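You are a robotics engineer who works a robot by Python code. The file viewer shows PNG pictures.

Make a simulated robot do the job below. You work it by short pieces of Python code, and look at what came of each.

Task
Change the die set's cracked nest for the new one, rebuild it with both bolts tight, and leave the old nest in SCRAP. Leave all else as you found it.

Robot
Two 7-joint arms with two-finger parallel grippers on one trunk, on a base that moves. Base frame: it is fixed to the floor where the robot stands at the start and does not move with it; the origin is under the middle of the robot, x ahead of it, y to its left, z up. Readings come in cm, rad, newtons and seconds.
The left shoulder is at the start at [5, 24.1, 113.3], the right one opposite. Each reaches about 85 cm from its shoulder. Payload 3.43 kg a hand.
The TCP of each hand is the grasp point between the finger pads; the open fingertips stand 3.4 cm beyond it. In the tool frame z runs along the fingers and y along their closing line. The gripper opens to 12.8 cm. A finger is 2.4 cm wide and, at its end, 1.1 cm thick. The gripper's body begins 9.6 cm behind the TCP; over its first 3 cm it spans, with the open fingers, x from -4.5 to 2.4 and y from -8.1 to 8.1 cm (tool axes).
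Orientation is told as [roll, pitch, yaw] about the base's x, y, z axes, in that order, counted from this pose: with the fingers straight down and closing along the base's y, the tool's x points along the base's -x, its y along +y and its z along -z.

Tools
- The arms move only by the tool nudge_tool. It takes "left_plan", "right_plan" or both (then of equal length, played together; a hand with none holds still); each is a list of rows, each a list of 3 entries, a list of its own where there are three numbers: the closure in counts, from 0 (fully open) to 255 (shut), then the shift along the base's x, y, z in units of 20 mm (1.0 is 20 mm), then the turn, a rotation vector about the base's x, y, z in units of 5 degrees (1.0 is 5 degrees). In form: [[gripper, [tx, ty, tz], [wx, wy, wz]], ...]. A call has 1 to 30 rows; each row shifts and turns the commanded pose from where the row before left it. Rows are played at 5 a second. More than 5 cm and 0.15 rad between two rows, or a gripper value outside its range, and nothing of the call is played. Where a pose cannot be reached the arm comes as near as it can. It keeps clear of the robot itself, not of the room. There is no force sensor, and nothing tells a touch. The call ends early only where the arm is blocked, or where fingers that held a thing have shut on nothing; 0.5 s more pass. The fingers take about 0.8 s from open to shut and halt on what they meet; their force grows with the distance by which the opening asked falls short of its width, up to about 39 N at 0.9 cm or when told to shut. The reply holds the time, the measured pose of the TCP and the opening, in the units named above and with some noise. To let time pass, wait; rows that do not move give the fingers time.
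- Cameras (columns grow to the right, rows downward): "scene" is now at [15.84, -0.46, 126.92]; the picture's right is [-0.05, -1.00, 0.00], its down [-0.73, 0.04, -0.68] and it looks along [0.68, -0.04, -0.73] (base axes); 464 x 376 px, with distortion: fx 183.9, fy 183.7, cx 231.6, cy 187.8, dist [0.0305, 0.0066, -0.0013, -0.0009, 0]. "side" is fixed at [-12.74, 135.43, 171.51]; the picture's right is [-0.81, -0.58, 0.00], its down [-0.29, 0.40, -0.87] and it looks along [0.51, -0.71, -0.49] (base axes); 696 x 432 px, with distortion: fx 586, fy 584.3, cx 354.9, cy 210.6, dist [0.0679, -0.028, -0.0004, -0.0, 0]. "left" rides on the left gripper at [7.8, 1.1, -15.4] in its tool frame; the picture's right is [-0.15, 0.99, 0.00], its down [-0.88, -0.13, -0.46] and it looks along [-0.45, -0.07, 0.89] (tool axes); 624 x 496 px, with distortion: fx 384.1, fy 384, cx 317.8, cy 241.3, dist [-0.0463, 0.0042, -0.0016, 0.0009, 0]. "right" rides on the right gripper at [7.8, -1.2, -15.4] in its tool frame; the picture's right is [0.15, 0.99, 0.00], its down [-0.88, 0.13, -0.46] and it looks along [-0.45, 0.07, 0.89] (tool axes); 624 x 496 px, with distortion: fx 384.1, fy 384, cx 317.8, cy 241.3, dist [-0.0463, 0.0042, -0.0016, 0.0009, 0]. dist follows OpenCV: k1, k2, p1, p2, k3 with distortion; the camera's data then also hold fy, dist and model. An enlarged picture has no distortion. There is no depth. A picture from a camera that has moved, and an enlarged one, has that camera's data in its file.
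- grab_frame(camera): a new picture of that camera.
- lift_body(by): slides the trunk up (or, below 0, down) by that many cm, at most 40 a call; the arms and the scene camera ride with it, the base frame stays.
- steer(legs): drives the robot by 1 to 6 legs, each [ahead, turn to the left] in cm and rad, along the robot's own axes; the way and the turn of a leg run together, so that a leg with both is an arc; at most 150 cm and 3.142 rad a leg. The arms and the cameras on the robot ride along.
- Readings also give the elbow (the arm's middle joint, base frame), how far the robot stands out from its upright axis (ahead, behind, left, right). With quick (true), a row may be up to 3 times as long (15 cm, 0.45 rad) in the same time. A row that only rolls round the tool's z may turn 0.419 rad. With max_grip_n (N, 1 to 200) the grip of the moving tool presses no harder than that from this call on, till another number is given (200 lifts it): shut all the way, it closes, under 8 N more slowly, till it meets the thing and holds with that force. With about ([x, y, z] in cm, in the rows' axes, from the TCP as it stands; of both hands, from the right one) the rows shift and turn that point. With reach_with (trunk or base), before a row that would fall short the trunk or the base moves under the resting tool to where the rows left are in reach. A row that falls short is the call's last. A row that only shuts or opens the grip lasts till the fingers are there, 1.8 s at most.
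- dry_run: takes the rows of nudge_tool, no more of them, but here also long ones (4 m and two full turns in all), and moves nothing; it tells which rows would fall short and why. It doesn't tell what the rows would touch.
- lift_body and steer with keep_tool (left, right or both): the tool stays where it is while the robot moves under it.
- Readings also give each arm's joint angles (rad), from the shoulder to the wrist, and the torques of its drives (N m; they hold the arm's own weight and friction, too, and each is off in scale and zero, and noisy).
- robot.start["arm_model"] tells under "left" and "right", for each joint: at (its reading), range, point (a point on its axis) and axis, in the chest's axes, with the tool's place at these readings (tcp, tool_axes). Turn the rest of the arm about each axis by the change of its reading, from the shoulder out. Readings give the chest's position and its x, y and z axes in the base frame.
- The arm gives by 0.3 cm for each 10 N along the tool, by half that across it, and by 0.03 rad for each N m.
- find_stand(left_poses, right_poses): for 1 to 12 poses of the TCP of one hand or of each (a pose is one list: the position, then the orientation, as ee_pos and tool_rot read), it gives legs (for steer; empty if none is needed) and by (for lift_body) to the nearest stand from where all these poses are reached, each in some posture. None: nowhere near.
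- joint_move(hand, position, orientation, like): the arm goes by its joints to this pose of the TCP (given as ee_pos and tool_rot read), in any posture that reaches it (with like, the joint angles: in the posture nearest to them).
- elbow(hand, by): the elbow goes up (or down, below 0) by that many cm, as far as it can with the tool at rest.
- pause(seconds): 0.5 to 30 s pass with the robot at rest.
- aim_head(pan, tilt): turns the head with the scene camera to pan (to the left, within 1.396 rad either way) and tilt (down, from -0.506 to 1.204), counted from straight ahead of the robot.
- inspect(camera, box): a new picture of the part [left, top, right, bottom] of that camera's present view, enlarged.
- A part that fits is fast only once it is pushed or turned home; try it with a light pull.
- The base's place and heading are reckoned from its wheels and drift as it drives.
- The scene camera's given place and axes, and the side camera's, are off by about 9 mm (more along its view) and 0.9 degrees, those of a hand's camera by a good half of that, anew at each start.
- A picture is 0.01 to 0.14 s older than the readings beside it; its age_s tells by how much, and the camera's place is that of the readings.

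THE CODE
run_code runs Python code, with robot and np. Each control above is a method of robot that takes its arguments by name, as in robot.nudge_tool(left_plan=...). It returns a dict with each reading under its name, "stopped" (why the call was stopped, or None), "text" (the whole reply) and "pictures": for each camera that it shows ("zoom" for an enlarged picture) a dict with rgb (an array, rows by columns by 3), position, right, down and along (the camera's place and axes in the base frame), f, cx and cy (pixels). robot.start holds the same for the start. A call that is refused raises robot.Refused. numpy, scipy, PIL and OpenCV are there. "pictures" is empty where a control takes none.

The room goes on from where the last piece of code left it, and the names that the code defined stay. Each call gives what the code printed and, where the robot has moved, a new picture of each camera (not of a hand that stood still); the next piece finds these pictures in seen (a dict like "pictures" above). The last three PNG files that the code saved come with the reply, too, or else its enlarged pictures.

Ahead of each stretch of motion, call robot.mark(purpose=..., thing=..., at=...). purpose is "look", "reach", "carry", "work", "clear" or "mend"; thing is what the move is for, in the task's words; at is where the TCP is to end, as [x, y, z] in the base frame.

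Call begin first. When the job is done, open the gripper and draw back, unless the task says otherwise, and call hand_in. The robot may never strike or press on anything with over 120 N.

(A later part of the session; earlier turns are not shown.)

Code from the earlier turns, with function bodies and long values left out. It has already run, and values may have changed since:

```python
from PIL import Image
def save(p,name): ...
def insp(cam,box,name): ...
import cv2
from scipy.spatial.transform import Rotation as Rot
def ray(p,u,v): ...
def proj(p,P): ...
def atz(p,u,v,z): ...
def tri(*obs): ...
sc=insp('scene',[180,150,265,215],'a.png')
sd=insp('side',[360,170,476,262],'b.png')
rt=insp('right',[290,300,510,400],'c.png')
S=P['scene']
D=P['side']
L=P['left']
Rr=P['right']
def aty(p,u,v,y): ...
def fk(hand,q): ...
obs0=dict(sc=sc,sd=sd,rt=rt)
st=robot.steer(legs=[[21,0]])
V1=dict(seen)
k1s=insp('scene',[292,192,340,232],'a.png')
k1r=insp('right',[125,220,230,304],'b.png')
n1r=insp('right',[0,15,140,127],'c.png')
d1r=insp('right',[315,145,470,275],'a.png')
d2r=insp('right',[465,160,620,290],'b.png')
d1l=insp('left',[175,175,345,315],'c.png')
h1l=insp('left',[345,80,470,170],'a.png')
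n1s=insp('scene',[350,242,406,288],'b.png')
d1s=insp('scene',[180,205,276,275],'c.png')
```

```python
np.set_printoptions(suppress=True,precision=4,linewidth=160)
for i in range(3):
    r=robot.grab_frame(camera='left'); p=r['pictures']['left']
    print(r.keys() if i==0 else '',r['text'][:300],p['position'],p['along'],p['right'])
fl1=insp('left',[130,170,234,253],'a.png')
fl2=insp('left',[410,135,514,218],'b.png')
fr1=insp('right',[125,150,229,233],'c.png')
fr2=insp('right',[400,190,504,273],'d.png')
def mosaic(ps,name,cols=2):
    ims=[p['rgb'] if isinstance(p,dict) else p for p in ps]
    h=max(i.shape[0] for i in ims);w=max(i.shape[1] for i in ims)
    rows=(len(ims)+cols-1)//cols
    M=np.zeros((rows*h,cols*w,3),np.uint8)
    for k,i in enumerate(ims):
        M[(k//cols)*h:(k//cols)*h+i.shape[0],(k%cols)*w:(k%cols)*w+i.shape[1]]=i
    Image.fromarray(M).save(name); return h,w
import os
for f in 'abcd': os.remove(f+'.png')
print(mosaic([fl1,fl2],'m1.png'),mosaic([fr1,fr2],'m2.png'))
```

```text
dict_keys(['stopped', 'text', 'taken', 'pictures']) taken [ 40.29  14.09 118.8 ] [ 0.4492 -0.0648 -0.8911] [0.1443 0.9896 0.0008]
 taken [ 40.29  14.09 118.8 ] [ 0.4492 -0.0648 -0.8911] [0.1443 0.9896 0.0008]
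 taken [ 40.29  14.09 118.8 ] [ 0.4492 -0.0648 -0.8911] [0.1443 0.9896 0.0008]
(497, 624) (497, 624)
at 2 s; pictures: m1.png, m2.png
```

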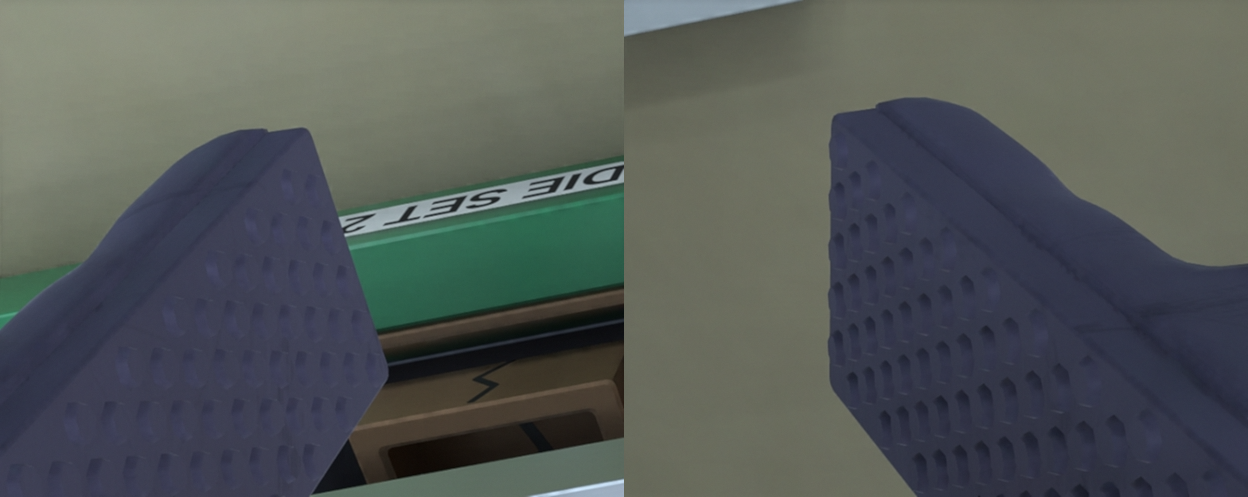

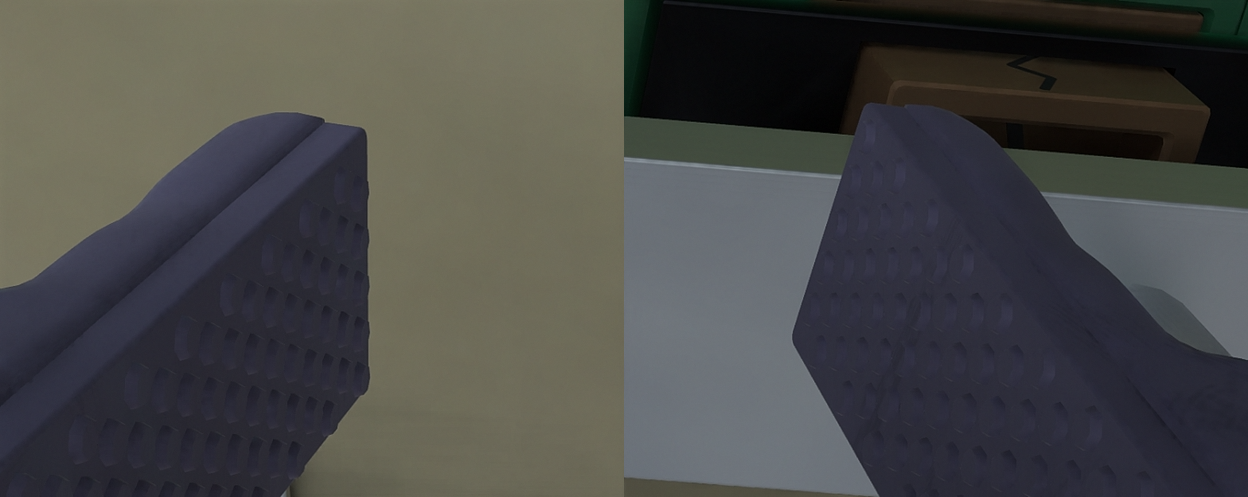

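```python
from scipy.optimize import least_squares
R0=np.diag([-1.,1,-1])
def rpy2R(r): return Rot.from_euler('xyz',r).as_matrix()@R0
def R2rpy(R): return Rot.from_matrix(R@R0).as_euler('xyz')
def camR(p):
    M=np.array([p['right'],p['down'],p['along']]).T
    U,_,Vt=np.linalg.svd(M); return U@Vt
MLOG={'left':[],'right':[]}
def logmount(r,pics):
    for h in ('left','right'):
        if h in pics:
            R=rpy2R(r[h+'_tool_rot']); p=pics[h]
            MLOG[h].append((R.T@(p['position']-np.array(r[h+'_ee_pos'])),R.T@camR(p)))
logmount(robot.start,robot.start['pictures']); logmount(st,V1)
for h in MLOG:
    for t,R in MLOG[h]: print(h,t,Rot.from_matrix(R).as_rotvec())
MOUNT={}
def setmount():
    for h in MLOG:
        MOUNT[h]=(np.mean([m[0] for m in MLOG[h]],0),Rot.from_matrix([m[1] for m in MLOG[h]]).mean().as_matrix())
setmount()
def tag(cam,ep,*ps):
    for p in ps: p['cam']=cam;p['ep']=ep
tag('scene',0,sc,S);tag('side',1,sd,D);tag('right',0,rt,Rr);tag('left',0,obs0['holderL'],L)
tag('scene',1,k1s,n1s,d1s,V1['scene']);tag('right',1,k1r,n1r,d1r,d2r,fr1,fr2,V1['right']);tag('left',1,d1l,h1l,fl1,fl2,V1['left'])
OBS=[]
def ob(name,*os_):
    for o in os_: OBS.append((name,)+tuple(o))
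ob('knob',(sc,225,96),(sd,342,130),(d1l,95,434),(d1s,205,99))
ob('postL',(sc,78,124),(sd,276,206),(d1l,431,349),(d2r,501,415))
ob('postR',(sc,373,104),(sd,402,93),(d1r,269,412),(d1s,374,98))
ob('bFLt',(sc,59,282),(sd,327,359),(d1l,482,45),(d2r,451,86),(d1s,12,289))
ob('bFLb',(sc,63,303),(sd,325,388),(d1l,484,23),(d1s,19,308))
ob('bFRt',(sc,410,255),(sd,476,209),(rt,81,207),(d1r,159,62),(d1s,415,254))
ob('bFRb',(sc,408,275),(sd,474,235),(rt,85,174),(d1r,153,40),(d1s,412,270))
ob('bBLt',(sd,184,315),(d1l,547,329))
ob('tabL',(sc,45,237),(sd,244,364),(d1l,554,170.5))
ob('tabR',(sc,413,209),(rt,46,271),(d1r,84.5,230),(d1s,414,181))
ob('pFL',(sc,52,178),(sd,299,255),(d1l,477,222),(d2r,566,282))
ob('pFR',(sc,405,153),(sd,446,117),(d1r,195,260),(d1s,412,155))
ob('pBL',(sc,55,122),(sd,228,233),(d1l,514,377),(d2r,476,470))
ob('pBR',(sc,395,100),(sd,379,98),(d1r,164,463))
ob('pFLb',(d1l,477,197),(d2r,522,255),(sc,56,196),(sd,298,276))
ob('hole1',(h1l,213.5,272),(obs0['holderL'],235,262.5))
ob('hole2',(h1l,415,230.5),(obs0['holderL'],390,237.5))
ob('hc1',(h1l,150,359),(obs0['holderL'],185,317))
ob('hc2',(h1l,494,290),(obs0['holderL'],451,273))
ob('keytip',(k1r,570,232),(k1s,49,206))
FOBS=[(fl1,308,126,1,-1,12.78),(fl1,389,375,-1,-1,12.78),(fl2,208,114,1,1,12.78),(fl2,206,384,-1,1,12.78),
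      (fr1,367,127,1,-1,12.82),(fr1,368,390,-1,-1,12.82),(fr2,241,101,1,1,12.82),(fr2,167,340,-1,1,12.82)]
CAMS=['left','right','scene','side']
CAL={c:np.zeros(6) for c in CAMS}; CAL['odo']=np.zeros(3); CAL['fing']=np.array([1.2,3.4]); PT={}
def truecam(p,C=None):
    C=C or CAL
    if '_R' not in p: p['_R']=camR(p)
    R=p['_R']; d=C[p['cam']]
    o=np.array(p['position'])+R@d[:3]; R=R@Rot.from_rotvec(d[3:]).as_matrix()
    if p.get('ep',1)==0:
        Rz=Rot.from_rotvec([0,0,C['odo'][2]]).as_matrix(); o=Rz@o+np.array([C['odo'][0],C['odo'][1],0]);R=Rz@R
    return o,R
def nxy(p,u,v):
    if p.get('dist') is not None:
        K=np.array([[p['f'],0,p['cx']],[0,p.get('fy',p['f']),p['cy']],[0,0,1.]])
        return cv2.undistortPoints(np.array([[[u,v]]],float),K,np.array(p['dist'],float))[0,0]
    return np.array([(u-p['cx'])/p['f'],(v-p['cy'])/p['f']])
def toolpose(p):
    t,Rm=MOUNT[p['cam']]; R=camR(p)@Rm.T
    return np.array(p['position'])-R@t,R
def ray(p,u,v):
    o,R=truecam(p); d=R@np.append(nxy(p,u,v),1); return o,d/np.linalg.norm(d)
def proj(p,P):
    o,R=truecam(p); q=(np.array(P,float)-o)@R
    x=q[...,0]/q[...,2];y=q[...,1]/q[...,2]
    if p.get('dist') is not None:
        k1,k2,p1,p2,k3=p['dist']; r2=x*x+y*y; s=1+k1*r2+k2*r2*r2+k3*r2**3
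        x,y=x*s+2*p1*x*y+p2*(r2+2*x*x), y*s+p1*(r2+2*y*y)+2*p2*x*y
    return np.stack([p['cx']+p['f']*x,p['cy']+p.get('fy',p['f'])*y],-1)
SAMEZ=[['postL','postR'],['bFLt','bFRt','bBLt'],['bFLb','bFRb'],['pFL','pFR','pBL','pBR'],['hole1','hole2','hc1','hc2']]
SAMEXY=[['bFLt','bFLb'],['bFRt','bFRb'],['pFL','pFLb']]
def bundle(verbose=True,pose_sig=0.0004):
    names=sorted({o[0] for o in OBS}); names=[n for n in names if sum(o[0]==n for o in OBS)>1]
    for n in names:
        if n not in PT: PT[n]=tri(*[o[1:] for o in OBS if o[0]==n])[0]
    O=[(names.index(o[0]),o[1],nxy(*o[1:4])) for o in OBS if o[0] in names]
    x0=np.concatenate([CAL[c] for c in CAMS]+[CAL['odo'],CAL['fing']]+[PT[n] for n in names])
    def unpack(x):
        C={c:x[6*i:6*i+6] for i,c in enumerate(CAMS)};C['odo']=x[24:27];C['fing']=x[27:29]
        return C,x[29:].reshape(-1,3)
    def res(x):
        C,X=unpack(x); r=[];cache={}
        for i,p,n in O:
            if id(p) not in cache: cache[id(p)]=truecam(p,C)
            o,R=cache[id(p)]; q=(X[i]-o)@R
            r+=list((q[:2]/q[2]-n)/np.hypot(1.0/p['f'],pose_sig))
        for p,u,v,sx,sy,op in FOBS:
            o,R=truecam(p,C); t,Rt=toolpose(p)
            q=(t+Rt@np.array([sx*C['fing'][0],sy*op/2,C['fing'][1]])-o)@R
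            r+=list((q[:2]/q[2]-nxy(p,u,v))/0.0012)
        for c in CAMS:
            s=(0.35,0.006) if c in('left','right') else (0.7,0.01)
            r+=list(C[c][:3]/s[0])+list(C[c][3:]/s[1])
        r+=list(C['odo']/np.array([0.5,0.3,0.006]))+list((C['fing']-[1.2,3.4])/0.05)
        for g in SAMEZ:
            g=[names.index(n) for n in g if n in names]
            r+=[(X[a][2]-X[g[0]][2])/0.02 for a in g[1:]]
        for g in SAMEXY:
            if all(n in names for n in g): r+=list((X[names.index(g[0])][:2]-X[names.index(g[1])][:2])/0.03)
        return np.array(r)
    s=least_squares(res,x0,loss='soft_l1',f_scale=1.5,x_scale='jac')
    C,X=unpack(s.x); CAL.update({k:v.copy() for k,v in C.items()})
    cov=np.linalg.pinv(s.jac.T@s.jac); sg=np.sqrt(np.diag(cov)); Cs,Xs=unpack(sg)
    for n,x_ in zip(names,X): PT[n]=x_.copy()
    r=res(s.x)
    if verbose:
        print('rms',np.sqrt(np.mean(r[:2*len(O)]**2)))
        for k in C: print(k,C[k],'+-',Cs[k])
        for n,a,b in zip(names,X,Xs): print(n,a.round(2),b.round(2))
        for k,(i,p,n) in enumerate(O):
            if np.hypot(*r[2*k:2*k+2])>2.5: print('  out',names[i],p['cam'],p.get('ep'),r[2*k:2*k+2].round(1))
        print('fing res',r[2*len(O):2*len(O)+2*len(FOBS)].round(1))
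bundle()
```

```text
left [  7.8821   1.1413 -15.4466] [-0.3512 -0.4048  1.6832]
left [  7.8395   1.1272 -15.2966] [-0.3524 -0.4027  1.6818]
right [  7.6646  -1.1092 -15.3999] [-0.3899 -0.3348  1.3959]
right [  7.6868  -1.0637 -15.4399] [-0.3901 -0.3352  1.3941]
rms 0.665210540926215
left [ 0.2619  0.6763  1.5168 -0.0061 -0.0026 -0.0032] +- [0.0787 0.0676 0.056  0.0032 0.0036 0.0016]
right [0.1101 0.066  0.7507 0.0085 0.0041 0.0023] +- [0.06   0.0763 0.0571 0.0036 0.0027 0.0014]
scene [ 0.286  -0.0029 -1.1288 -0.003  -0.0024 -0.0081] +- [0.1757 0.1788 0.1055 0.0037 0.0033 0.0023]
side [-0.1495  0.4067 -0.8385 -0.0022  0.0055  0.002 ] +- [0.5206 0.5488 0.7157 0.0033 0.0031 0.0039]
odo [-0.3019  0.1818 -0.0021] +- [0.0833 0.1489 0.0027]
fing [1.1673 3.3905] +- [0.0095 0.0503]
bBLt [64.61 11.72 79.79] [0.1  0.09 0.14]
bFLb [54.65 11.11 77.72] [0.07 0.07 0.14]
bFLt [54.66 11.11 79.79] [0.07 0.07 0.13]
bFRb [ 55.93 -10.88  77.72] [0.07 0.04 0.14]
bFRt [ 55.95 -10.89  79.78] [0.07 0.04 0.14]
hc1 [51.59 18.47 79.06] [0.08 0.09 0.22]
hc2 [51.18 25.41 79.06] [0.08 0.13 0.22]
hole1 [50.03 19.86 79.06] [0.07 0.1  0.22]
hole2 [49.8  23.86 79.06] [0.07 0.11 0.22]
keytip [ 67.95 -22.4   80.17] [0.21 0.1  0.32]
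knob [60.29  0.44 89.37] [0.08 0.06 0.13]
pBL [62.1  11.03 86.25] [0.06 0.06 0.12]
pBR [63.32 -9.96 86.25] [0.07 0.04 0.12]
pFL [57.18 10.73 86.25] [0.05 0.06 0.11]
pFLb [57.18 10.73 84.78] [0.06 0.06 0.12]
pFR [ 58.4  -10.24  86.25] [0.05 0.03 0.11]
postL [59.76  9.2  88.07] [0.05 0.06 0.11]
postR [60.79 -8.4  88.07] [0.05 0.03 0.11]
tabL [59.54 12.65 78.53] [0.09 0.09 0.16]
tabR [ 61.   -11.83  78.47] [0.09 0.05 0.18]
  out bFLt scene 1 [-0.2  4.2]
  out bFRt right 0 [ 2.6 -0.7]
  out pBR scene 0 [-3.6 -0.2]
fing res [-0.  -0.2  0.4  0.2  0.  -0.6 -0.   0.9 -0.2  1.   0.1 -0.6  0.  -0.1 -0.1 -0.3]
at 2 s; pictures: none, as the robot has not moved
```

```python
for n,(p,u,v) in dict(tip=(k1s,49,206),mid=(k1s,190,193),nearbend=(k1s,295,184),send=(k1s,276,106),smid=(k1s,305,165),tipr=(k1r,570,232),midr=(k1r,295,211),sendr=(k1r,68,350)).items():
    print(n,atz(p,u,v,80.0).round(2))
def cnt(w): return float(np.clip(255*(1-w/12.8),0,255))
CMD={}
for h in ('left','right'):
    MOUNT[h]=(np.array([7.78,1.15 if h=='left' else -1.15,-15.4]),MOUNT[h][1])
    t,R=toolpose(V1[h]); CMD[h]=[t,R,0.0]; print(h,t,R2rpy(R))
def Rz(deg): return Rot.from_euler('z',deg,degrees=True).as_matrix()
def Rx(deg): return Rot.from_euler('x',deg,degrees=True).as_matrix()
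def Ry(deg): return Rot.from_euler('y',deg,degrees=True).as_matrix()
def down(yaw): return Rz(yaw)@R0
def dense(hand,wps,blend=True,start=None):
    # waypoints (pos,R,grip counts) -> finely sampled, corner-rounded path
    p,R,g=start or CMD[hand]; P=[p];Q=[Rot.from_matrix(R).as_quat()];G=[g]
    for w in wps:
        p1=np.array(w[0],float);R1=R if w[1] is None else w[1];g1=g if len(w)<3 or w[2] is None else w[2]
        rv=Rot.from_matrix(R1@R.T).as_rotvec()
        n=max(2,int(max(np.linalg.norm(p1-p),np.linalg.norm(rv)*30)/0.05))
        s=np.arange(1,n+1)/n
        P+=list(p+np.outer(s,p1-p));G+=list(g+(g1-g)*s)
        for q in (Rot.from_rotvec(np.outer(s,rv))*Rot.from_matrix(R)).as_quat():
            Q.append(q if q@Q[-1]>0 else -q)
        p,R,g=p1,R1,g1
    X=np.hstack([np.array(P),np.array(Q),np.array(G)[:,None]])
    if blend and len(wps)>1:
        k=int(min((2.0 if blend is True else blend)/0.05,len(X)//3))
        Xp=np.vstack([2*X[0]-X[k:0:-1],X,2*X[-1]-X[-2:-k-2:-1]])
        X=np.stack([np.convolve(Xp[:,j],np.ones(2*k+1)/(2*k+1),'valid') for j in range(8)],1)
    return X
def plen(X):
    r=Rot.from_quat(X[:,3:7]); return np.concatenate([[0],np.cumsum(np.maximum(np.linalg.norm(np.diff(X[:,:3],axis=0),axis=1),30*(r[1:]*r[:-1].inv()).magnitude())+1e-9)])
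def weights(n):
    w=np.ones(n)
    if n>=3: w[0]=0.5;w[-1]=0.4
    if n>=6: w[1]=0.85;w[-2]=0.75
    return w
def nrows(X,step):
    Lg=plen(X)[-1];n=1
    while Lg/weights(n).sum()>step: n+=1
    return n
def sample(X,n):
    s=plen(X);w=weights(n);u=np.cumsum(w)/w.sum()*s[-1]
    Y=np.stack([np.interp(u,s,X[:,j]) for j in range(8)],1)
    return [(y[:3],Rot.from_quat(y[3:7]).as_matrix(),float(np.clip(y[7],0,255))) for y in Y]
def torows(start,poses):
    p,R,g=start;rows=[]
    for p1,R1,g1 in poses:
        rows.append([int(round(g1)),[float(a) for a in (p1-p)/2.0],[float(a) for a in np.degrees(Rot.from_matrix(R1@R.T).as_rotvec())/5]]);p,R=p1,R1
    return rows
LAST={'r':st};HIST=[]
def plan(left=None,right=None,step=4.0,blend=True):
    Xs={h:dense(h,w,blend) for h,w in (('left',left),('right',right)) if w}
    n=max(nrows(X,step) for X in Xs.values())
    return {h:sample(X,n) for h,X in Xs.items()}
def dry(PL):
    n=len(next(iter(PL.values()))); idx=np.unique(np.round(np.linspace(0,n-1,min(n,30))).astype(int))
    r=robot.dry_run(**{h+'_plan':torows(CMD[h],[PL[h][i] for i in idx]) for h in PL}); print(n,'rows;',r['text']); return r
def state(h,r=None):
    r=r or LAST['r']
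    p=r['pictures'].get(h) or robot.grab_frame(camera=h)['pictures'][h]; tag(h,1,p)
    return toolpose(p)
def report(r,hands):
    for h in hands:
        t,R=state(h,r)
        print(h,'pos',t.round(2),'rpy',np.degrees(R2rpy(R)).round(2),'| off',(t-CMD[h][0]).round(2),np.degrees(Rot.from_matrix(R@CMD[h][1].T).as_rotvec()).round(2),'| open',r[h+'_opening'],'\n   q',r[h+'_joint angles'],'tau',r[h+'_joint torques'])
def play(PL,quiet=False,**kw):
    n=len(next(iter(PL.values()))); k=-(-n//30); cuts=np.round(np.linspace(0,n,k+1)).astype(int)
    for a,b in zip(cuts[:-1],cuts[1:]):
        r=robot.nudge_tool(**{h+'_plan':torows(CMD[h],PL[h][a:b]) for h in PL},**kw)
        for h in PL: CMD[h]=list(PL[h][b-1])
        LAST['r']=r; logmount(r,r['pictures']); HIST.append({k_:v for k_,v in r.items() if k_!='pictures'})
        if r['stopped']:
            print('STOPPED',r['text']); report(r,PL); raise RuntimeError('stopped')
    if not quiet: report(r,PL); print('   t',r['t'],'chest',r['chest position'])
    return r
def go(left=None,right=None,step=4.0,blend=True,quiet=False,**kw): return play(plan(left,right,step,blend),quiet,**kw)
def grip(h,g,quiet=False,n=1,**kw): return play({h:[(CMD[h][0],CMD[h][1],g)]*n},quiet,**kw)
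def Z(cam,P,half=None,name=None,zoom=6):
    # enlarged picture centred on the world point P
    p=robot.grab_frame(camera=cam)['pictures'][cam]; tag(cam,1,p)
    H,W=p['rgb'].shape[:2]; u,v=proj(p,P); w=W/zoom/2;h=H/zoom/2
    u=np.clip(u,w,W-w);v=np.clip(v,h,H-h)
    z=robot.inspect(camera=cam,box=[int(round(a)) for a in (u-w,v-h,u+w,v+h)])['pictures']['zoom']; tag(cam,1,z)
    if name: save(z,name)
    return z
bundle(False)
DY=np.degrees(np.arctan2(*(PT['postL']-PT['postR'])[[1,0]]))-90; print(DY,PT['knob'])
PL=plan(left=[([52,10,102],down(1),cnt(10)),([60.29,0.42,96],down(DY),cnt(5.5))],right=[([61,-23,98],down(-35),cnt(8)),([67.9,-23.6,91],down(-88),cnt(3.5))])
dry(PL)
```

```text
tip [ 68.06 -22.48  80.  ]
mid [ 68.39 -27.31  80.  ]
nearbend [ 68.6  -30.94  80.  ]
send [ 71.88 -31.53  80.  ]
smid [ 69.36 -31.57  80.  ]
tipr [ 68.05 -22.44  80.  ]
midr [ 68.33 -27.24  80.  ]
sendr [ 71.85 -31.37  80.  ]
left [ 48.0389  12.9376 103.3845] [-0.0011  0.0022  0.002 ]
right [ 54.8065 -14.6608  99.7621] [ 0.0018 -0.0013  0.0028]
3.4590993975407827 [60.2753  0.4369 89.4642]
14 rows; every row is in reach
at 2 s; pictures: scene, side
```

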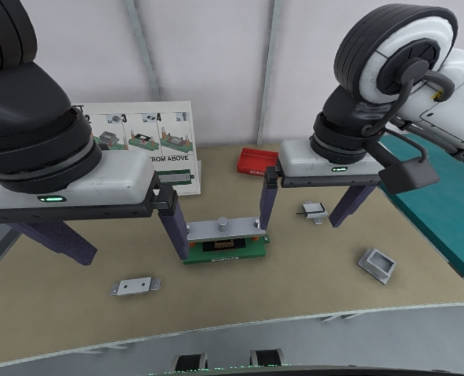

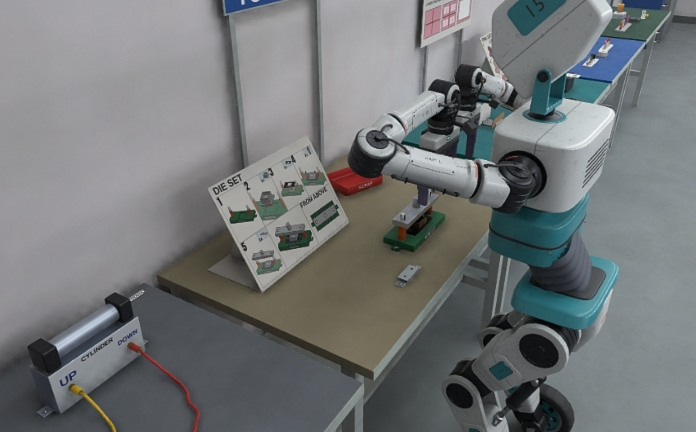

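```python
robot.mark(purpose='reach',thing='top plate of the die set (left hand) and hex key (right hand)',at=[60.3,0.4,96])
r=go(left=[([52,10,102],down(1),cnt(10)),([60.28,0.43,95.5],down(DY),cnt(5.5))],right=[([61,-23,98],down(-35),cnt(8)),([68.1,-23.6,89],down(-86.5),cnt(3.5))])
for h in MLOG:
    for t,R in MLOG[h]: print(h,t,Rot.from_matrix(R).as_rotvec())
```

```text
left pos [60.5   0.48 95.54] rpy [-0.   -0.12  3.44] | off [0.22 0.05 0.04] [ 0.   -0.12 -0.02] | open 5.4 
   q [1.73, 0.255, -1.567, 1.731, -1.414, 1.592, -1.606] tau [13.31, 0.38, 6.27, -1.11, -0.01, 0.07, -0.02]
right pos [ 68.07 -23.62  89.1 ] rpy [ -0.18   0.03 -86.61] | off [-0.03 -0.02  0.1 ] [ 0.02  0.18 -0.11] | open 3.48 
   q [1.433, 0.833, -1.407, 1.73, -1.651, 1.646, -0.742] tau [13.99, 1.06, 5.09, 0.57, 0.04, -0.02, 0.04]
   t 5.3 chest [20.54, 0.08, 113.42]
left [  7.8821   1.1413 -15.4466] [-0.3512 -0.4048  1.6832]
left [  7.8395   1.1272 -15.2966] [-0.3524 -0.4027  1.6818]
right [  7.6646  -1.1092 -15.3999] [-0.3899 -0.3348  1.3959]
right [  7.6868  -1.0637 -15.4399] [-0.3901 -0.3352  1.3941]
at 5 s; pictures: scene, right, left, side
```

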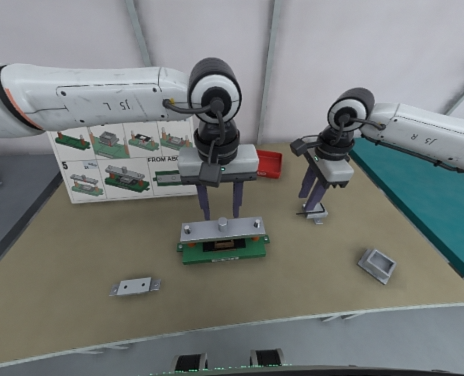

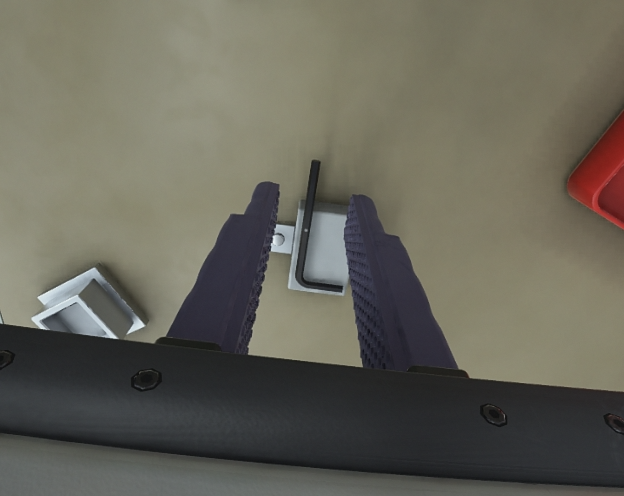

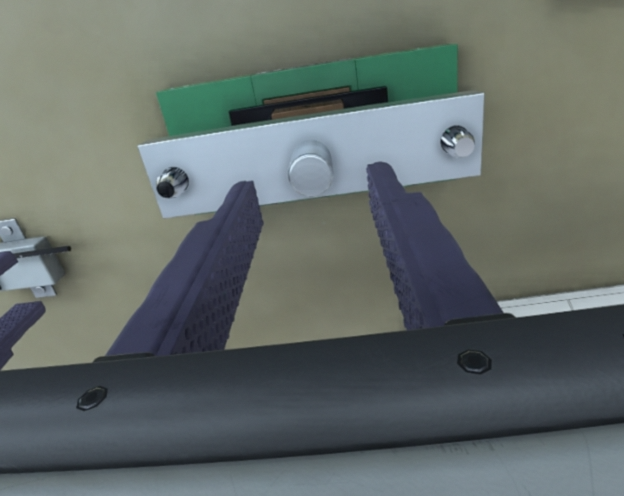

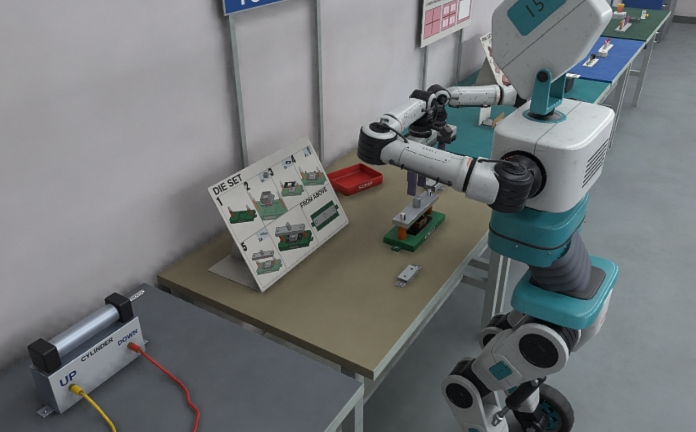

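```python
def state(h,r=None):
    p=robot.grab_frame(camera=h)['pictures'][h]; tag(h,1,p)
    if r is not None: logmount(r,{h:p})
    return toolpose(p)
for h in ('left','right'):
    print(state(h,LAST['r'])[0],LAST['r'][h+'_ee_pos'],LAST['r'][h+'_tool_rot'],MLOG[h][-1][0])
def B(cam,box):
    z=robot.inspect(camera=cam,box=box)['pictures']['zoom']; tag(cam,1,z); return z
a1=B('left',[110,80,290,223]);a2=B('left',[335,38,515,181]);a3=B('left',[235,115,391,239]);a4=B('left',[0,212,112,301])
mosaic([a1,a2,a3,a4],'m1.png')
b1=B('right',[262,152,366,235]);b2=B('right',[262,218,366,301]);b3=B('right',[25,250,155,353]);b4=B('scene',[105,262,165,310])
mosaic([b1,b2,b3,b4],'m2.png')
for nm,p in dict(a1=a1,a2=a2,a3=a3,a4=a4,b1=b1,b4=b4).items():
    print(nm,{n:proj(p,X).round(0).tolist() for n,X in PT.items() if (0<proj(p,X)).all() and (proj(p,X)<p['rgb'].shape[1::-1]).all()})
```

```text
[60.4972  0.4805 95.5363] [60.44, 0.52, 95.48] [0.002, -0.003, 0.062] [  7.709    1.1536 -15.4609]
[ 68.0702 -23.6233  89.1025] [68.19, -23.48, 89.19] [-0.001, 0.002, -1.51] [  7.6688  -1.2335 -15.3035]
a1 {'bFRb': [201.0, 29.0], 'bFRt': [167.0, 40.0], 'pBR': [196.0, 470.0], 'pFR': [107.0, 223.0], 'postR': [207.0, 375.0], 'tabR': [209.0, 258.0]}
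a2 {'bBLt': [414.0, 484.0], 'bFLb': [395.0, 18.0], 'bFLt': [425.0, 19.0], 'pBL': [499.0, 467.0], 'pFL': [515.0, 189.0], 'pFLb': [483.0, 179.0], 'postL': [445.0, 374.0], 'tabL': [456.0, 252.0]}
a3 {'knob': [311.0, 235.0]}
a4 {'keytip': [392.0, 190.0]}
b1 {'keytip': [329.0, 41.0]}
b4 {'hc1': [347.0, 124.0], 'hc2': [118.0, 147.0], 'hole1': [288.0, 180.0], 'hole2': [153.0, 194.0]}
at 5 s; pictures: m1.png, m2.png
```

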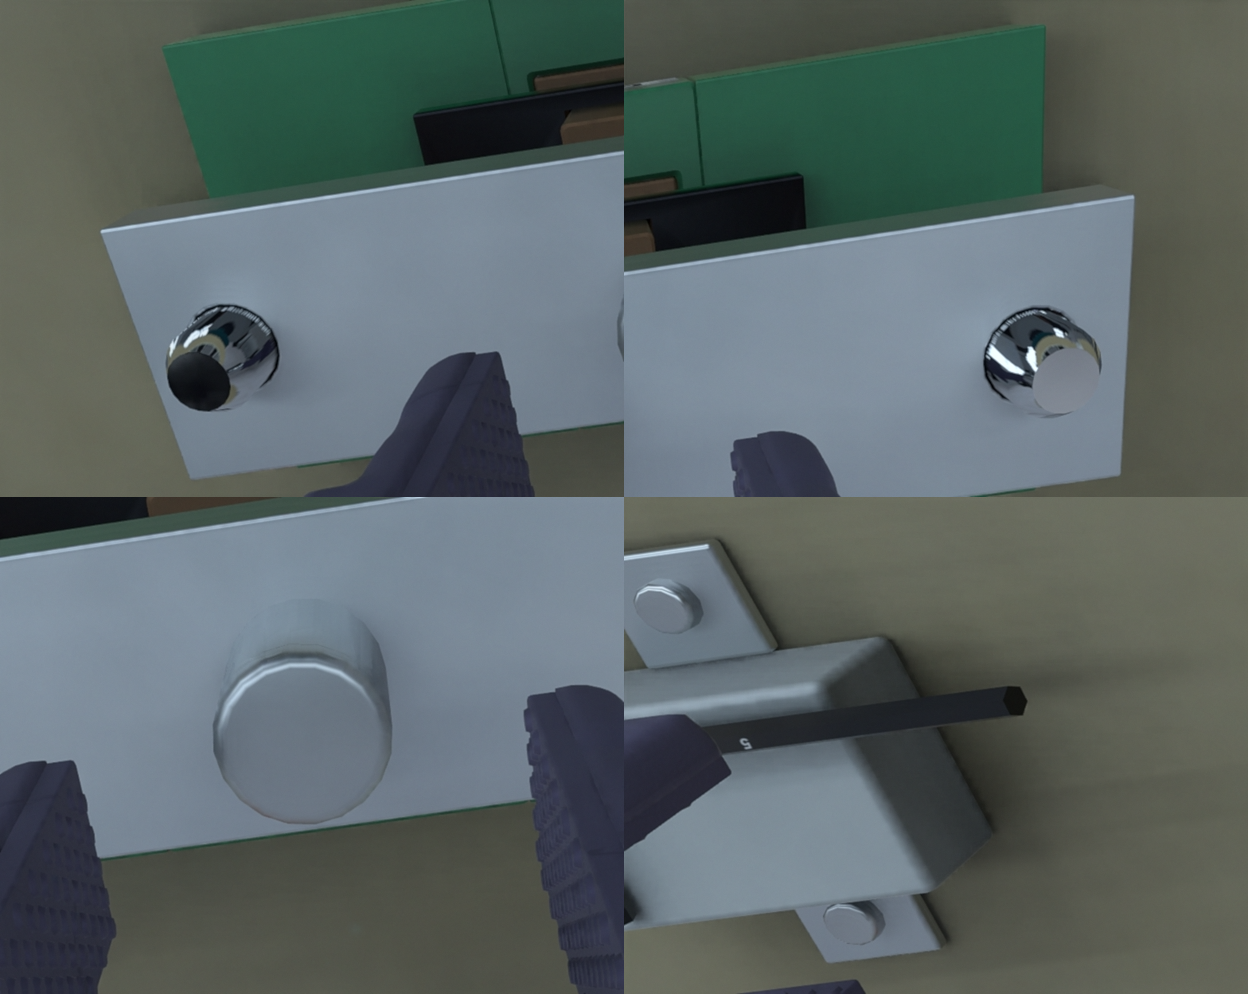

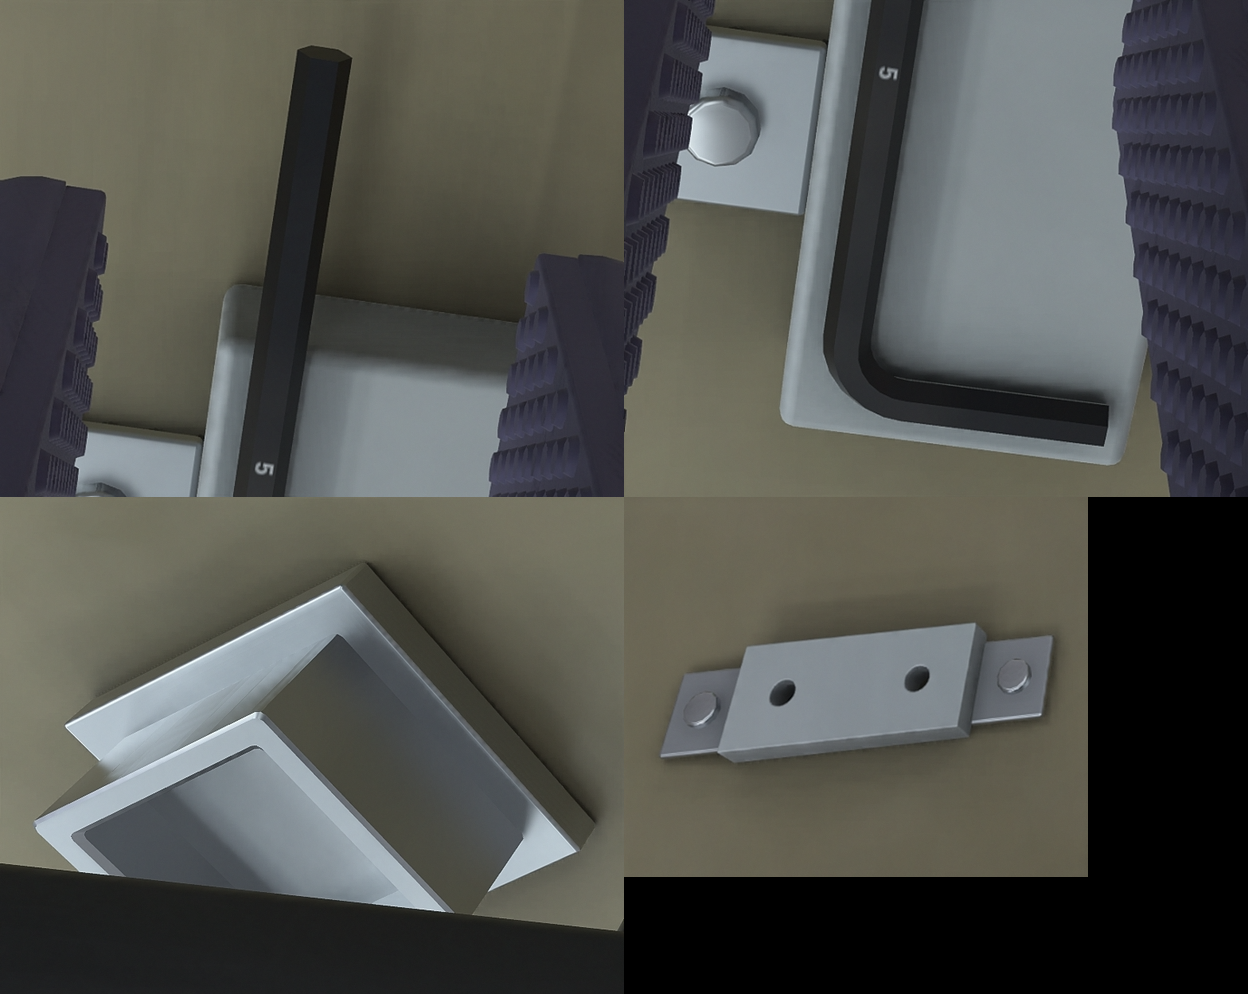

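```python
OBS[:]=[o for o in OBS if not((o[0]=='bFLt' and o[1] is d1s) or (o[0]=='pBR' and o[1] is sc))]
ob('bFRt',(a1,164,46));ob('pFR',(a1,102,231));ob('pBR',(a1,191,478));ob('postR',(a1,199,381))
ob('bFLt',(a2,421,26));ob('pFL',(a2,510,197));ob('pBL',(a2,495,474));ob('postL',(a2,442,381));ob('pFLb',(a2,479,185))
ob('knob',(a3,302,244))
ob('keytip',(b1,324,54),(a4,391,204))
ob('five',(k1r,295,218.5),(b1,264,469),(a4,122,246),(k1s,190,189))
ob('hole1',(b4,292.5,181.5));ob('hole2',(b4,158,195.5));ob('hc1',(b4,351,126));ob('hc2',(b4,123,149))
ob('nfA',(n1r,201,27),(n1s,288,340),(b3,65,228));ob('nfB',(n1r,437,326),(n1s,74,179),(b3,342,89));ob('nfC',(n1r,226,482),(n1s,158,55),(b3,579,354))
ob('ntA',(n1r,120,78),(n1s,322,277),(b3,35,326));ob('ntB',(n1r,320,323),(n1s,148,152),(b3,258,216));ob('ntC',(n1r,152,450),(n1s,211,54))
SAMEZ+= [['nfA','nfB','nfC'],['ntA','ntB','ntC']]
FOBS+=[(a3,74,263,1,-1,5.45),(a3,529,199,1,1,5.45),(b1,105,189,1,-1,3.49),(b1,540,253,1,1,3.49)]
CAL['fing']=np.array([1.2,3.4,0.1]); 
for c in CAMS: CAL[c]=np.append(CAL[c][:6],0.)
def gid(p): return (p['cam'],)+tuple(np.round(p['position'],2))+tuple(np.round(p['along'],3))
GD={}
def truecam(p,C=None,G=None):
    C=C or CAL; G=GD if G is None else G
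    if '_R' not in p: p['_R']=camR(p)
    if '_g' not in p: p['_g']=gid(p)
    R=p['_R']; d=C[p['cam']]
    o=np.array(p['position'])+R@d[:3]; R=R@Rot.from_rotvec(d[3:6]).as_matrix()
    if p['_g'] in G:
        e=G[p['_g']]; o=o+e[:3]; R=Rot.from_rotvec(e[3:]).as_matrix()@R
    if p.get('ep',1)==0:
        Rz_=Rot.from_rotvec([0,0,C['odo'][2]]).as_matrix(); o=Rz_@o+np.array([C['odo'][0],C['odo'][1],0]);R=Rz_@R
    return o,R
def ray(p,u,v):
    o,R=truecam(p); d=R@np.append(nxy(p,u,v)/(1+CAL[p['cam']][6]),1); return o,d/np.linalg.norm(d)
def proj(p,P):
    o,R=truecam(p); q=(np.array(P,float)-o)@R; k=1+CAL[p['cam']][6]
    x=q[...,0]/q[...,2]*k;y=q[...,1]/q[...,2]*k
    if p.get('dist') is not None:
        k1,k2,p1,p2,k3=p['dist']; r2=x*x+y*y; s=1+k1*r2+k2*r2*r2+k3*r2**3
        x,y=x*s+2*p1*x*y+p2*(r2+2*x*x), y*s+p1*(r2+2*y*y)+2*p2*x*y
    return np.stack([p['cx']+p['f']*x,p['cy']+p.get('fy',p['f'])*y],-1)
def bundle(verbose=True,ps=0.01,rs=0.0003,fs=0.003,show=None):
    names=sorted({o[0] for o in OBS}); names=[n for n in names if sum(o[0]==n for o in OBS)>1]
    for n in names:
        if n not in PT: PT[n]=tri(*[o[1:] for o in OBS if o[0]==n])[0]
    O=[o for o in OBS if o[0] in names]
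    reps={}
    for o in O: reps.setdefault(gid(o[1]),o[1])
    gs=list(reps); gi=np.array([gs.index(gid(o[1])) for o in O]); pi=np.array([names.index(o[0]) for o in O])
    N=np.array([nxy(*o[1:4]) for o in O]); F=np.array([o[1]['f'] for o in O]); ci=np.array([CAMS.index(o[1]['cam']) for o in O])
    FO=[(p,nxy(p,u,v),sx,sy,op,toolpose(p)) for p,u,v,sx,sy,op in FOBS]
    x0=np.concatenate([CAL[c] for c in CAMS]+[CAL['odo'],CAL['fing']]+[np.zeros(6*len(gs))]+[PT[n] for n in names]); k0=34+6*len(gs)
    def unpack(x):
        C={c:x[7*i:7*i+7] for i,c in enumerate(CAMS)};C['odo']=x[28:31];C['fing']=x[31:34]
        return C,dict(zip(gs,x[34:k0].reshape(-1,6))),x[k0:].reshape(-1,3)
    def res(x):
        C,G,X=unpack(x); tc=[truecam(reps[g],C,G) for g in gs]
        o=np.array([t[0] for t in tc])[gi];R=np.array([t[1] for t in tc])[gi]
        q=np.einsum('ni,nij->nj',X[pi]-o,R); k=1+np.array([C[c][6] for c in CAMS])[ci]
        r=list(((q[:,:2]/q[:,2:]*k[:,None]-N)*F[:,None]).ravel())
        for p,n,sx,sy,op,(t,Rt) in FO:
            o,R=truecam(p,C,{})
            q=(t+Rt@np.array([sx*C['fing'][0],sy*(op/2+C['fing'][2]),C['fing'][1]])-o)@R
            r+=list((q[:2]/q[2]*(1+C[p['cam']][6])-n)/0.0012)
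        for c in CAMS:
            s=(0.35,0.006) if c in('left','right') else (0.6,0.01)
            r+=list(C[c][:3]/s[0]/np.array([1,1,2.5]))+list(C[c][3:6]/s[1])+[C[c][6]/fs]
        r+=list(C['odo']/np.array([0.5,0.3,0.006]))+list((C['fing']-[1.2,3.4,0.1])/[0.05,0.02,0.1])
        r+=list((x[34:k0].reshape(-1,6)/np.array([ps]*3+[rs]*3)).ravel())
        for g in SAMEZ:
            g=[names.index(n) for n in g if n in names]
            r+=[(X[a][2]-X[g[0]][2])/0.02 for a in g[1:]]
        for g in SAMEXY:
            if all(n in names for n in g): r+=list((X[names.index(g[0])][:2]-X[names.index(g[1])][:2])/0.03)
        return np.array(r)
    s=least_squares(res,x0,loss='soft_l1',f_scale=2,x_scale='jac')
    C,G,X=unpack(s.x); CAL.update({k:v.copy() for k,v in C.items()}); GD.clear(); GD.update(G)
    H=s.jac.T@s.jac; cov=np.linalg.inv(H); sg=np.sqrt(np.diag(cov)); Cs,Gs,Xs=unpack(sg)
    for n,x_ in zip(names,X): PT[n]=x_.copy()
    r=res(s.x)
    print('rms %.2f cost %.1f negloglik %.1f'%(np.sqrt(np.mean(r[:2*len(O)]**2)),s.cost,s.cost+0.5*np.linalg.slogdet(H)[1]+3*len(gs)*np.log(ps*rs)+4*np.log(fs)))
    if verbose:
        for k in C: print(k,C[k],'+-',Cs[k])
        for n,a,b in zip(names,X,Xs):
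            if show is None or n in show: print(n,a.round(3),b.round(2))
        for k,o in enumerate(O):
            if np.hypot(*r[2*k:2*k+2])>2.5: print('  out',o[0],gid(o[1])[:4],r[2*k:2*k+2].round(1))
        print('fing res',r[2*len(O):2*len(O)+2*len(FOBS)].round(1))
for ps,rs,fs in [(0.003,0.0001,0.003),(0.003,0.0001,0.015),(0.02,0.0005,0.015),(0.05,0.001,0.015),(0.05,0.002,0.015),(0.05,0.001,0.001)]:
    print(ps,rs,fs,end=' ');bundle(False,ps,rs,fs)
bundle(True,0.03,0.001,0.015)
for g in GD: print(g[:4],GD[g])
```

```text
0.003 0.0001 0.003 rms 0.89 cost 96.2 negloglik 580.7
0.003 0.0001 0.015 rms 0.89 cost 95.7 negloglik 584.1
0.02 0.0005 0.015 rms 0.57 cost 54.6 negloglik 551.7
0.05 0.001 0.015 rms 0.53 cost 42.8 negloglik 549.0
0.05 0.002 0.015 rms 0.52 cost 40.6 negloglik 552.2
0.05 0.001 0.001 rms 0.53 cost 43.8 negloglik 545.9
rms 0.54 cost 45.6 negloglik 549.0
left [ 0.2792  0.5492  1.1916 -0.0096 -0.0046 -0.0027  0.0014] +- [0.0496 0.0473 0.1345 0.0023 0.0023 0.0013 0.0056]
right [ 0.1952  0.1873  0.6015  0.008   0.0026  0.001  -0.0048] +- [0.0369 0.0423 0.1293 0.002  0.0017 0.0012 0.0043]
scene [ 0.398  -0.0718 -1.0977 -0.0007 -0.0041 -0.008  -0.0036] +- [0.1221 0.1323 0.2567 0.0026 0.0023 0.0015 0.005 ]
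side [ 0.2896  0.1413 -0.494  -0.0015  0.0035  0.0033 -0.0033] +- [0.4521 0.421  1.3247 0.0027 0.0029 0.0032 0.0079]
odo [-0.2887  0.197  -0.0027] +- [0.0803 0.1369 0.0023]
fing [1.1833 3.4002 0.095 ] +- [0.0089 0.02   0.018 ]
bBLt [64.553 11.621 80.191] [0.07 0.07 0.09]
bFLb [54.595 11.033 78.147] [0.06 0.06 0.1 ]
bFLt [54.591 11.03  80.193] [0.05 0.06 0.09]
bFRb [ 55.869 -10.877  78.146] [0.05 0.03 0.1 ]
bFRt [ 55.88  -10.882  80.188] [0.04 0.03 0.09]
five [ 68.29  -27.144  80.645] [0.04 0.06 0.11]
hc1 [51.621 18.396 79.188] [0.09 0.08 0.22]
hc2 [51.224 25.353 79.181] [0.09 0.11 0.22]
hole1 [50.058 19.791 79.185] [0.09 0.08 0.22]
hole2 [49.829 23.794 79.187] [0.09 0.1  0.22]
keytip [ 67.998 -22.415  80.403] [0.04 0.04 0.1 ]
knob [60.195  0.362 89.736] [0.04 0.03 0.09]
nfA [ 48.077 -38.31   78.997] [0.06 0.07 0.1 ]
nfB [ 52.997 -34.367  78.993] [0.05 0.06 0.1 ]
nfC [ 56.958 -39.302  79.   ] [0.05 0.08 0.11]
ntA [ 49.093 -38.441  81.342] [0.05 0.07 0.1 ]
ntB [ 52.875 -35.383  81.352] [0.05 0.06 0.1 ]
ntC [ 55.898 -39.136  81.341] [0.05 0.07 0.1 ]
pBL [62.01  10.95  86.651] [0.05 0.05 0.08]
pBR [63.243 -9.945 86.65 ] [0.04 0.03 0.08]
pFL [57.108 10.662 86.642] [0.04 0.05 0.08]
pFLb [57.091 10.661 85.179] [0.05 0.05 0.08]
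pFR [ 58.336 -10.226  86.637] [0.03 0.03 0.08]
postL [59.663  9.135 88.476] [0.04 0.04 0.08]
postR [60.689 -8.406 88.485] [0.03 0.03 0.08]
tabL [59.504 12.559 78.915] [0.07 0.07 0.12]
tabR [ 60.926 -11.819  78.892] [0.07 0.04 0.13]
  out bFRt ('right', np.float64(26.43), np.float64(-15.98), np.float64(115.25)) [ 2.6 -1. ]
fing res [ 0.1  0.4  0.7  0.4 -0.2 -0.4 -0.2  0.9 -0.2  0.6  0.1 -1.1  0.1  0.1 -0.1 -0.2 -1.3 -0.1  0.8 -0.8  0.2  0.8 -0.7 -0.3]
('scene', np.float64(15.84), np.float64(-0.46), np.float64(126.92)) [ 0.0036 -0.0028 -0.0029 -0.0001 -0.     -0.0003]
('side', np.float64(-12.74), np.float64(135.43), np.float64(171.51)) [-0.0008 -0.0001 -0.0002  0.     -0.     -0.    ]
('left', np.float64(40.29), np.float64(14.09), np.float64(118.8)) [ 0.0295 -0.0186  0.0207 -0.0007 -0.0018 -0.0002]
('scene', np.float64(36.37), np.float64(-0.36), np.float64(126.92)) [-0.0035 -0.0009 -0.0005 -0.0002  0.0001  0.0003]
('right', np.float64(47.01), np.float64(-15.86), np.float64(115.15)) [-0.011  -0.0022  0.0025  0.0001  0.0003 -0.0004]
('right', np.float64(26.43), np.float64(-15.98), np.float64(115.25)) [-0.0045  0.0068 -0.0021  0.0002  0.0002  0.0003]
('left', np.float64(19.81), np.float64(14.04), np.float64(118.89)) [-0.0001 -0.0021 -0.0016 -0.0001  0.0001 -0.0001]
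('left', np.float64(52.63), np.float64(1.16), np.float64(110.92)) [-0.0343  0.0257 -0.0249  0.0007  0.0018  0.0001]
('right', np.float64(66.51), np.float64(-15.93), np.float64(104.51)) [ 0.0208 -0.0073  0.0045 -0.0001 -0.0002  0.0003]
('scene', np.float64(36.41), np.float64(-0.36), np.float64(126.92)) [-0.0003  0.0027  0.0038  0.0003 -0.      0.0001]
at 5 s; pictures: none, as the robot has not moved
```

```python
bundle(True,0.05,0.0012,0.001,show=['knob','pFL','keytip','bFLb','five'])
CMD['left'][0]=CMD['left'][0]+[0.15,0.05,0.02]; CMD['right'][0]=CMD['right'][0]+[0,0.02,0.08]
KN=(PT['knob']+(PT['postL']+PT['postR'])/2)/2
KNOB=np.array([KN[0],KN[1],PT['pFL'][2]+0.5+3.4])
robot.mark(purpose='reach',thing='top plate of the die set',at=KNOB.tolist())
r=go(left=[(KNOB,down(DY),cnt(3.8))],step=2.0)
r=grip('left',255)
```

```text
rms 0.53 cost 43.2 negloglik 546.5
left [ 0.2708  0.5544  1.2239 -0.0093 -0.0042 -0.0027  0.0002] +- [0.0448 0.0484 0.0719 0.0024 0.0021 0.0014 0.001 ]
right [ 0.2112  0.1844  0.4997  0.0077  0.0018  0.0008 -0.0002] +- [0.0388 0.0438 0.0729 0.0021 0.0018 0.0013 0.001 ]
scene [ 0.3827 -0.0662 -1.2644 -0.0008 -0.0038 -0.008  -0.0001] +- [0.1323 0.137  0.1203 0.0027 0.0024 0.0017 0.001 ]
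side [ 0.2958  0.1304 -1.0757 -0.0017  0.0034  0.0034 -0.0001] +- [0.4395 0.4217 0.6818 0.0028 0.0029 0.0032 0.001 ]
odo [-0.285   0.1877 -0.0025] +- [0.0931 0.1421 0.0024]
fing [1.1834 3.4003 0.0951] +- [0.0089 0.02   0.0184]
bFLb [54.599 11.03  78.117] [0.06 0.06 0.11]
five [ 68.302 -27.148  80.616] [0.06 0.07 0.12]
keytip [ 68.01  -22.418  80.375] [0.05 0.05 0.12]
knob [60.193  0.362 89.727] [0.05 0.04 0.1 ]
pFL [57.112 10.658 86.618] [0.05 0.05 0.09]
  out bFRt ('right', np.float64(26.43), np.float64(-15.98), np.float64(115.25)) [ 2.6 -1. ]
fing res [-0.   0.4  0.5  0.4 -0.1 -0.4 -0.   0.9  0.   0.7  0.3 -1.2 -0.   0.2 -0.2 -0.2 -1.3 -0.2  0.9 -0.9  0.2  0.8 -0.8 -0.3]
left pos [60.13  0.2  90.46] rpy [-0.06  0.02  3.38] | off [-0.06 -0.16 -0.06] [-0.06  0.02 -0.08] | open 3.7 
   q [1.648, 0.253, -1.632, 1.751, -1.506, 1.517, -1.588] tau [12.94, 0.06, 6.13, -0.51, -0.03, 0.02, 0.04]
   t 6.9 chest [20.54, 0.08, 113.42]
left pos [60.14  0.22 90.45] rpy [-0.    0.04  3.39] | off [-0.05 -0.14 -0.07] [-0.01  0.03 -0.07] | open 2.42 
   q [1.648, 0.253, -1.634, 1.751, -1.504, 1.517, -1.588] tau [13.43, 0.08, 6.5, -0.42, 0.02, -0.07, 0.03]
   t 7.5 chest [20.54, 0.08, 113.42]
at 8 s; pictures: scene, left, side
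```

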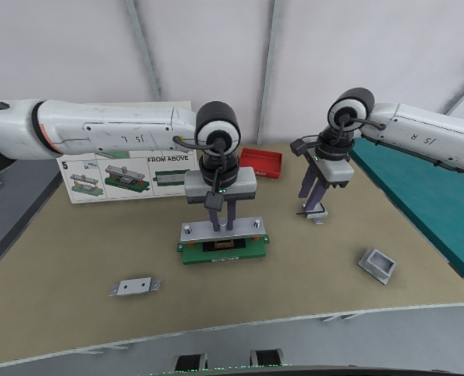

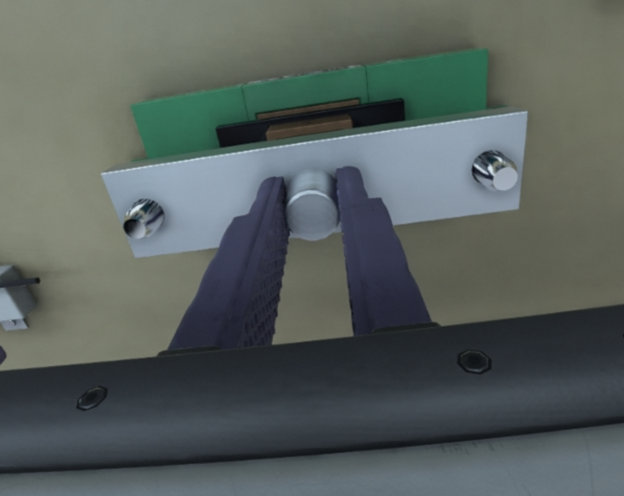

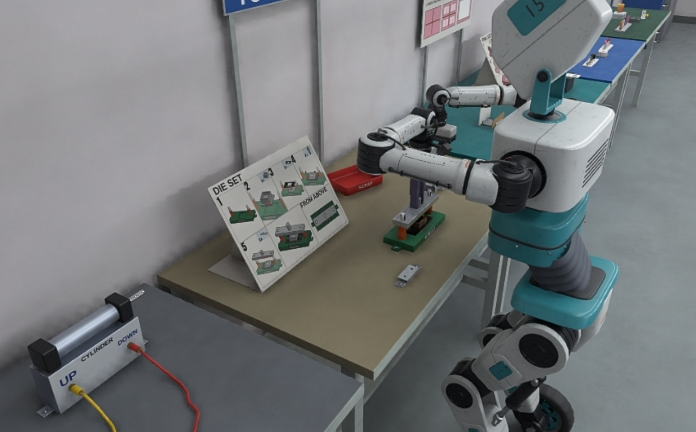

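```python
def clean():
    import glob
    for f in glob.glob('*_zoom.png'): os.remove(f)
tp1=B('left',[90,90,310,265]);tp2=B('left',[325,40,545,215])
robot.mark(purpose='carry',thing='top plate of the die set',at=(KNOB+[0,0,5.5]).tolist())
r=go(left=[(KNOB+[0,0,5.5],None)],step=0.8)
mosaic([tp1,tp2,Z('scene',[60,0,87],zoom=4),Z('side',[60,0,87])],'m1.png')
```

```text
left pos [60.17  0.19 95.99] rpy [-0.1   0.03  3.44] | off [-0.02 -0.17 -0.03] [-0.1   0.03 -0.02] | open 2.42 
   q [1.745, 0.253, -1.567, 1.735, -1.395, 1.592, -1.599] tau [15.54, 0.86, 7.86, -1.52, 0.0, 0.07, -0.04]
   t 9.8 chest [20.65, 0.11, 113.42]
at 10 s; pictures: scene, left, side, m1.png
```

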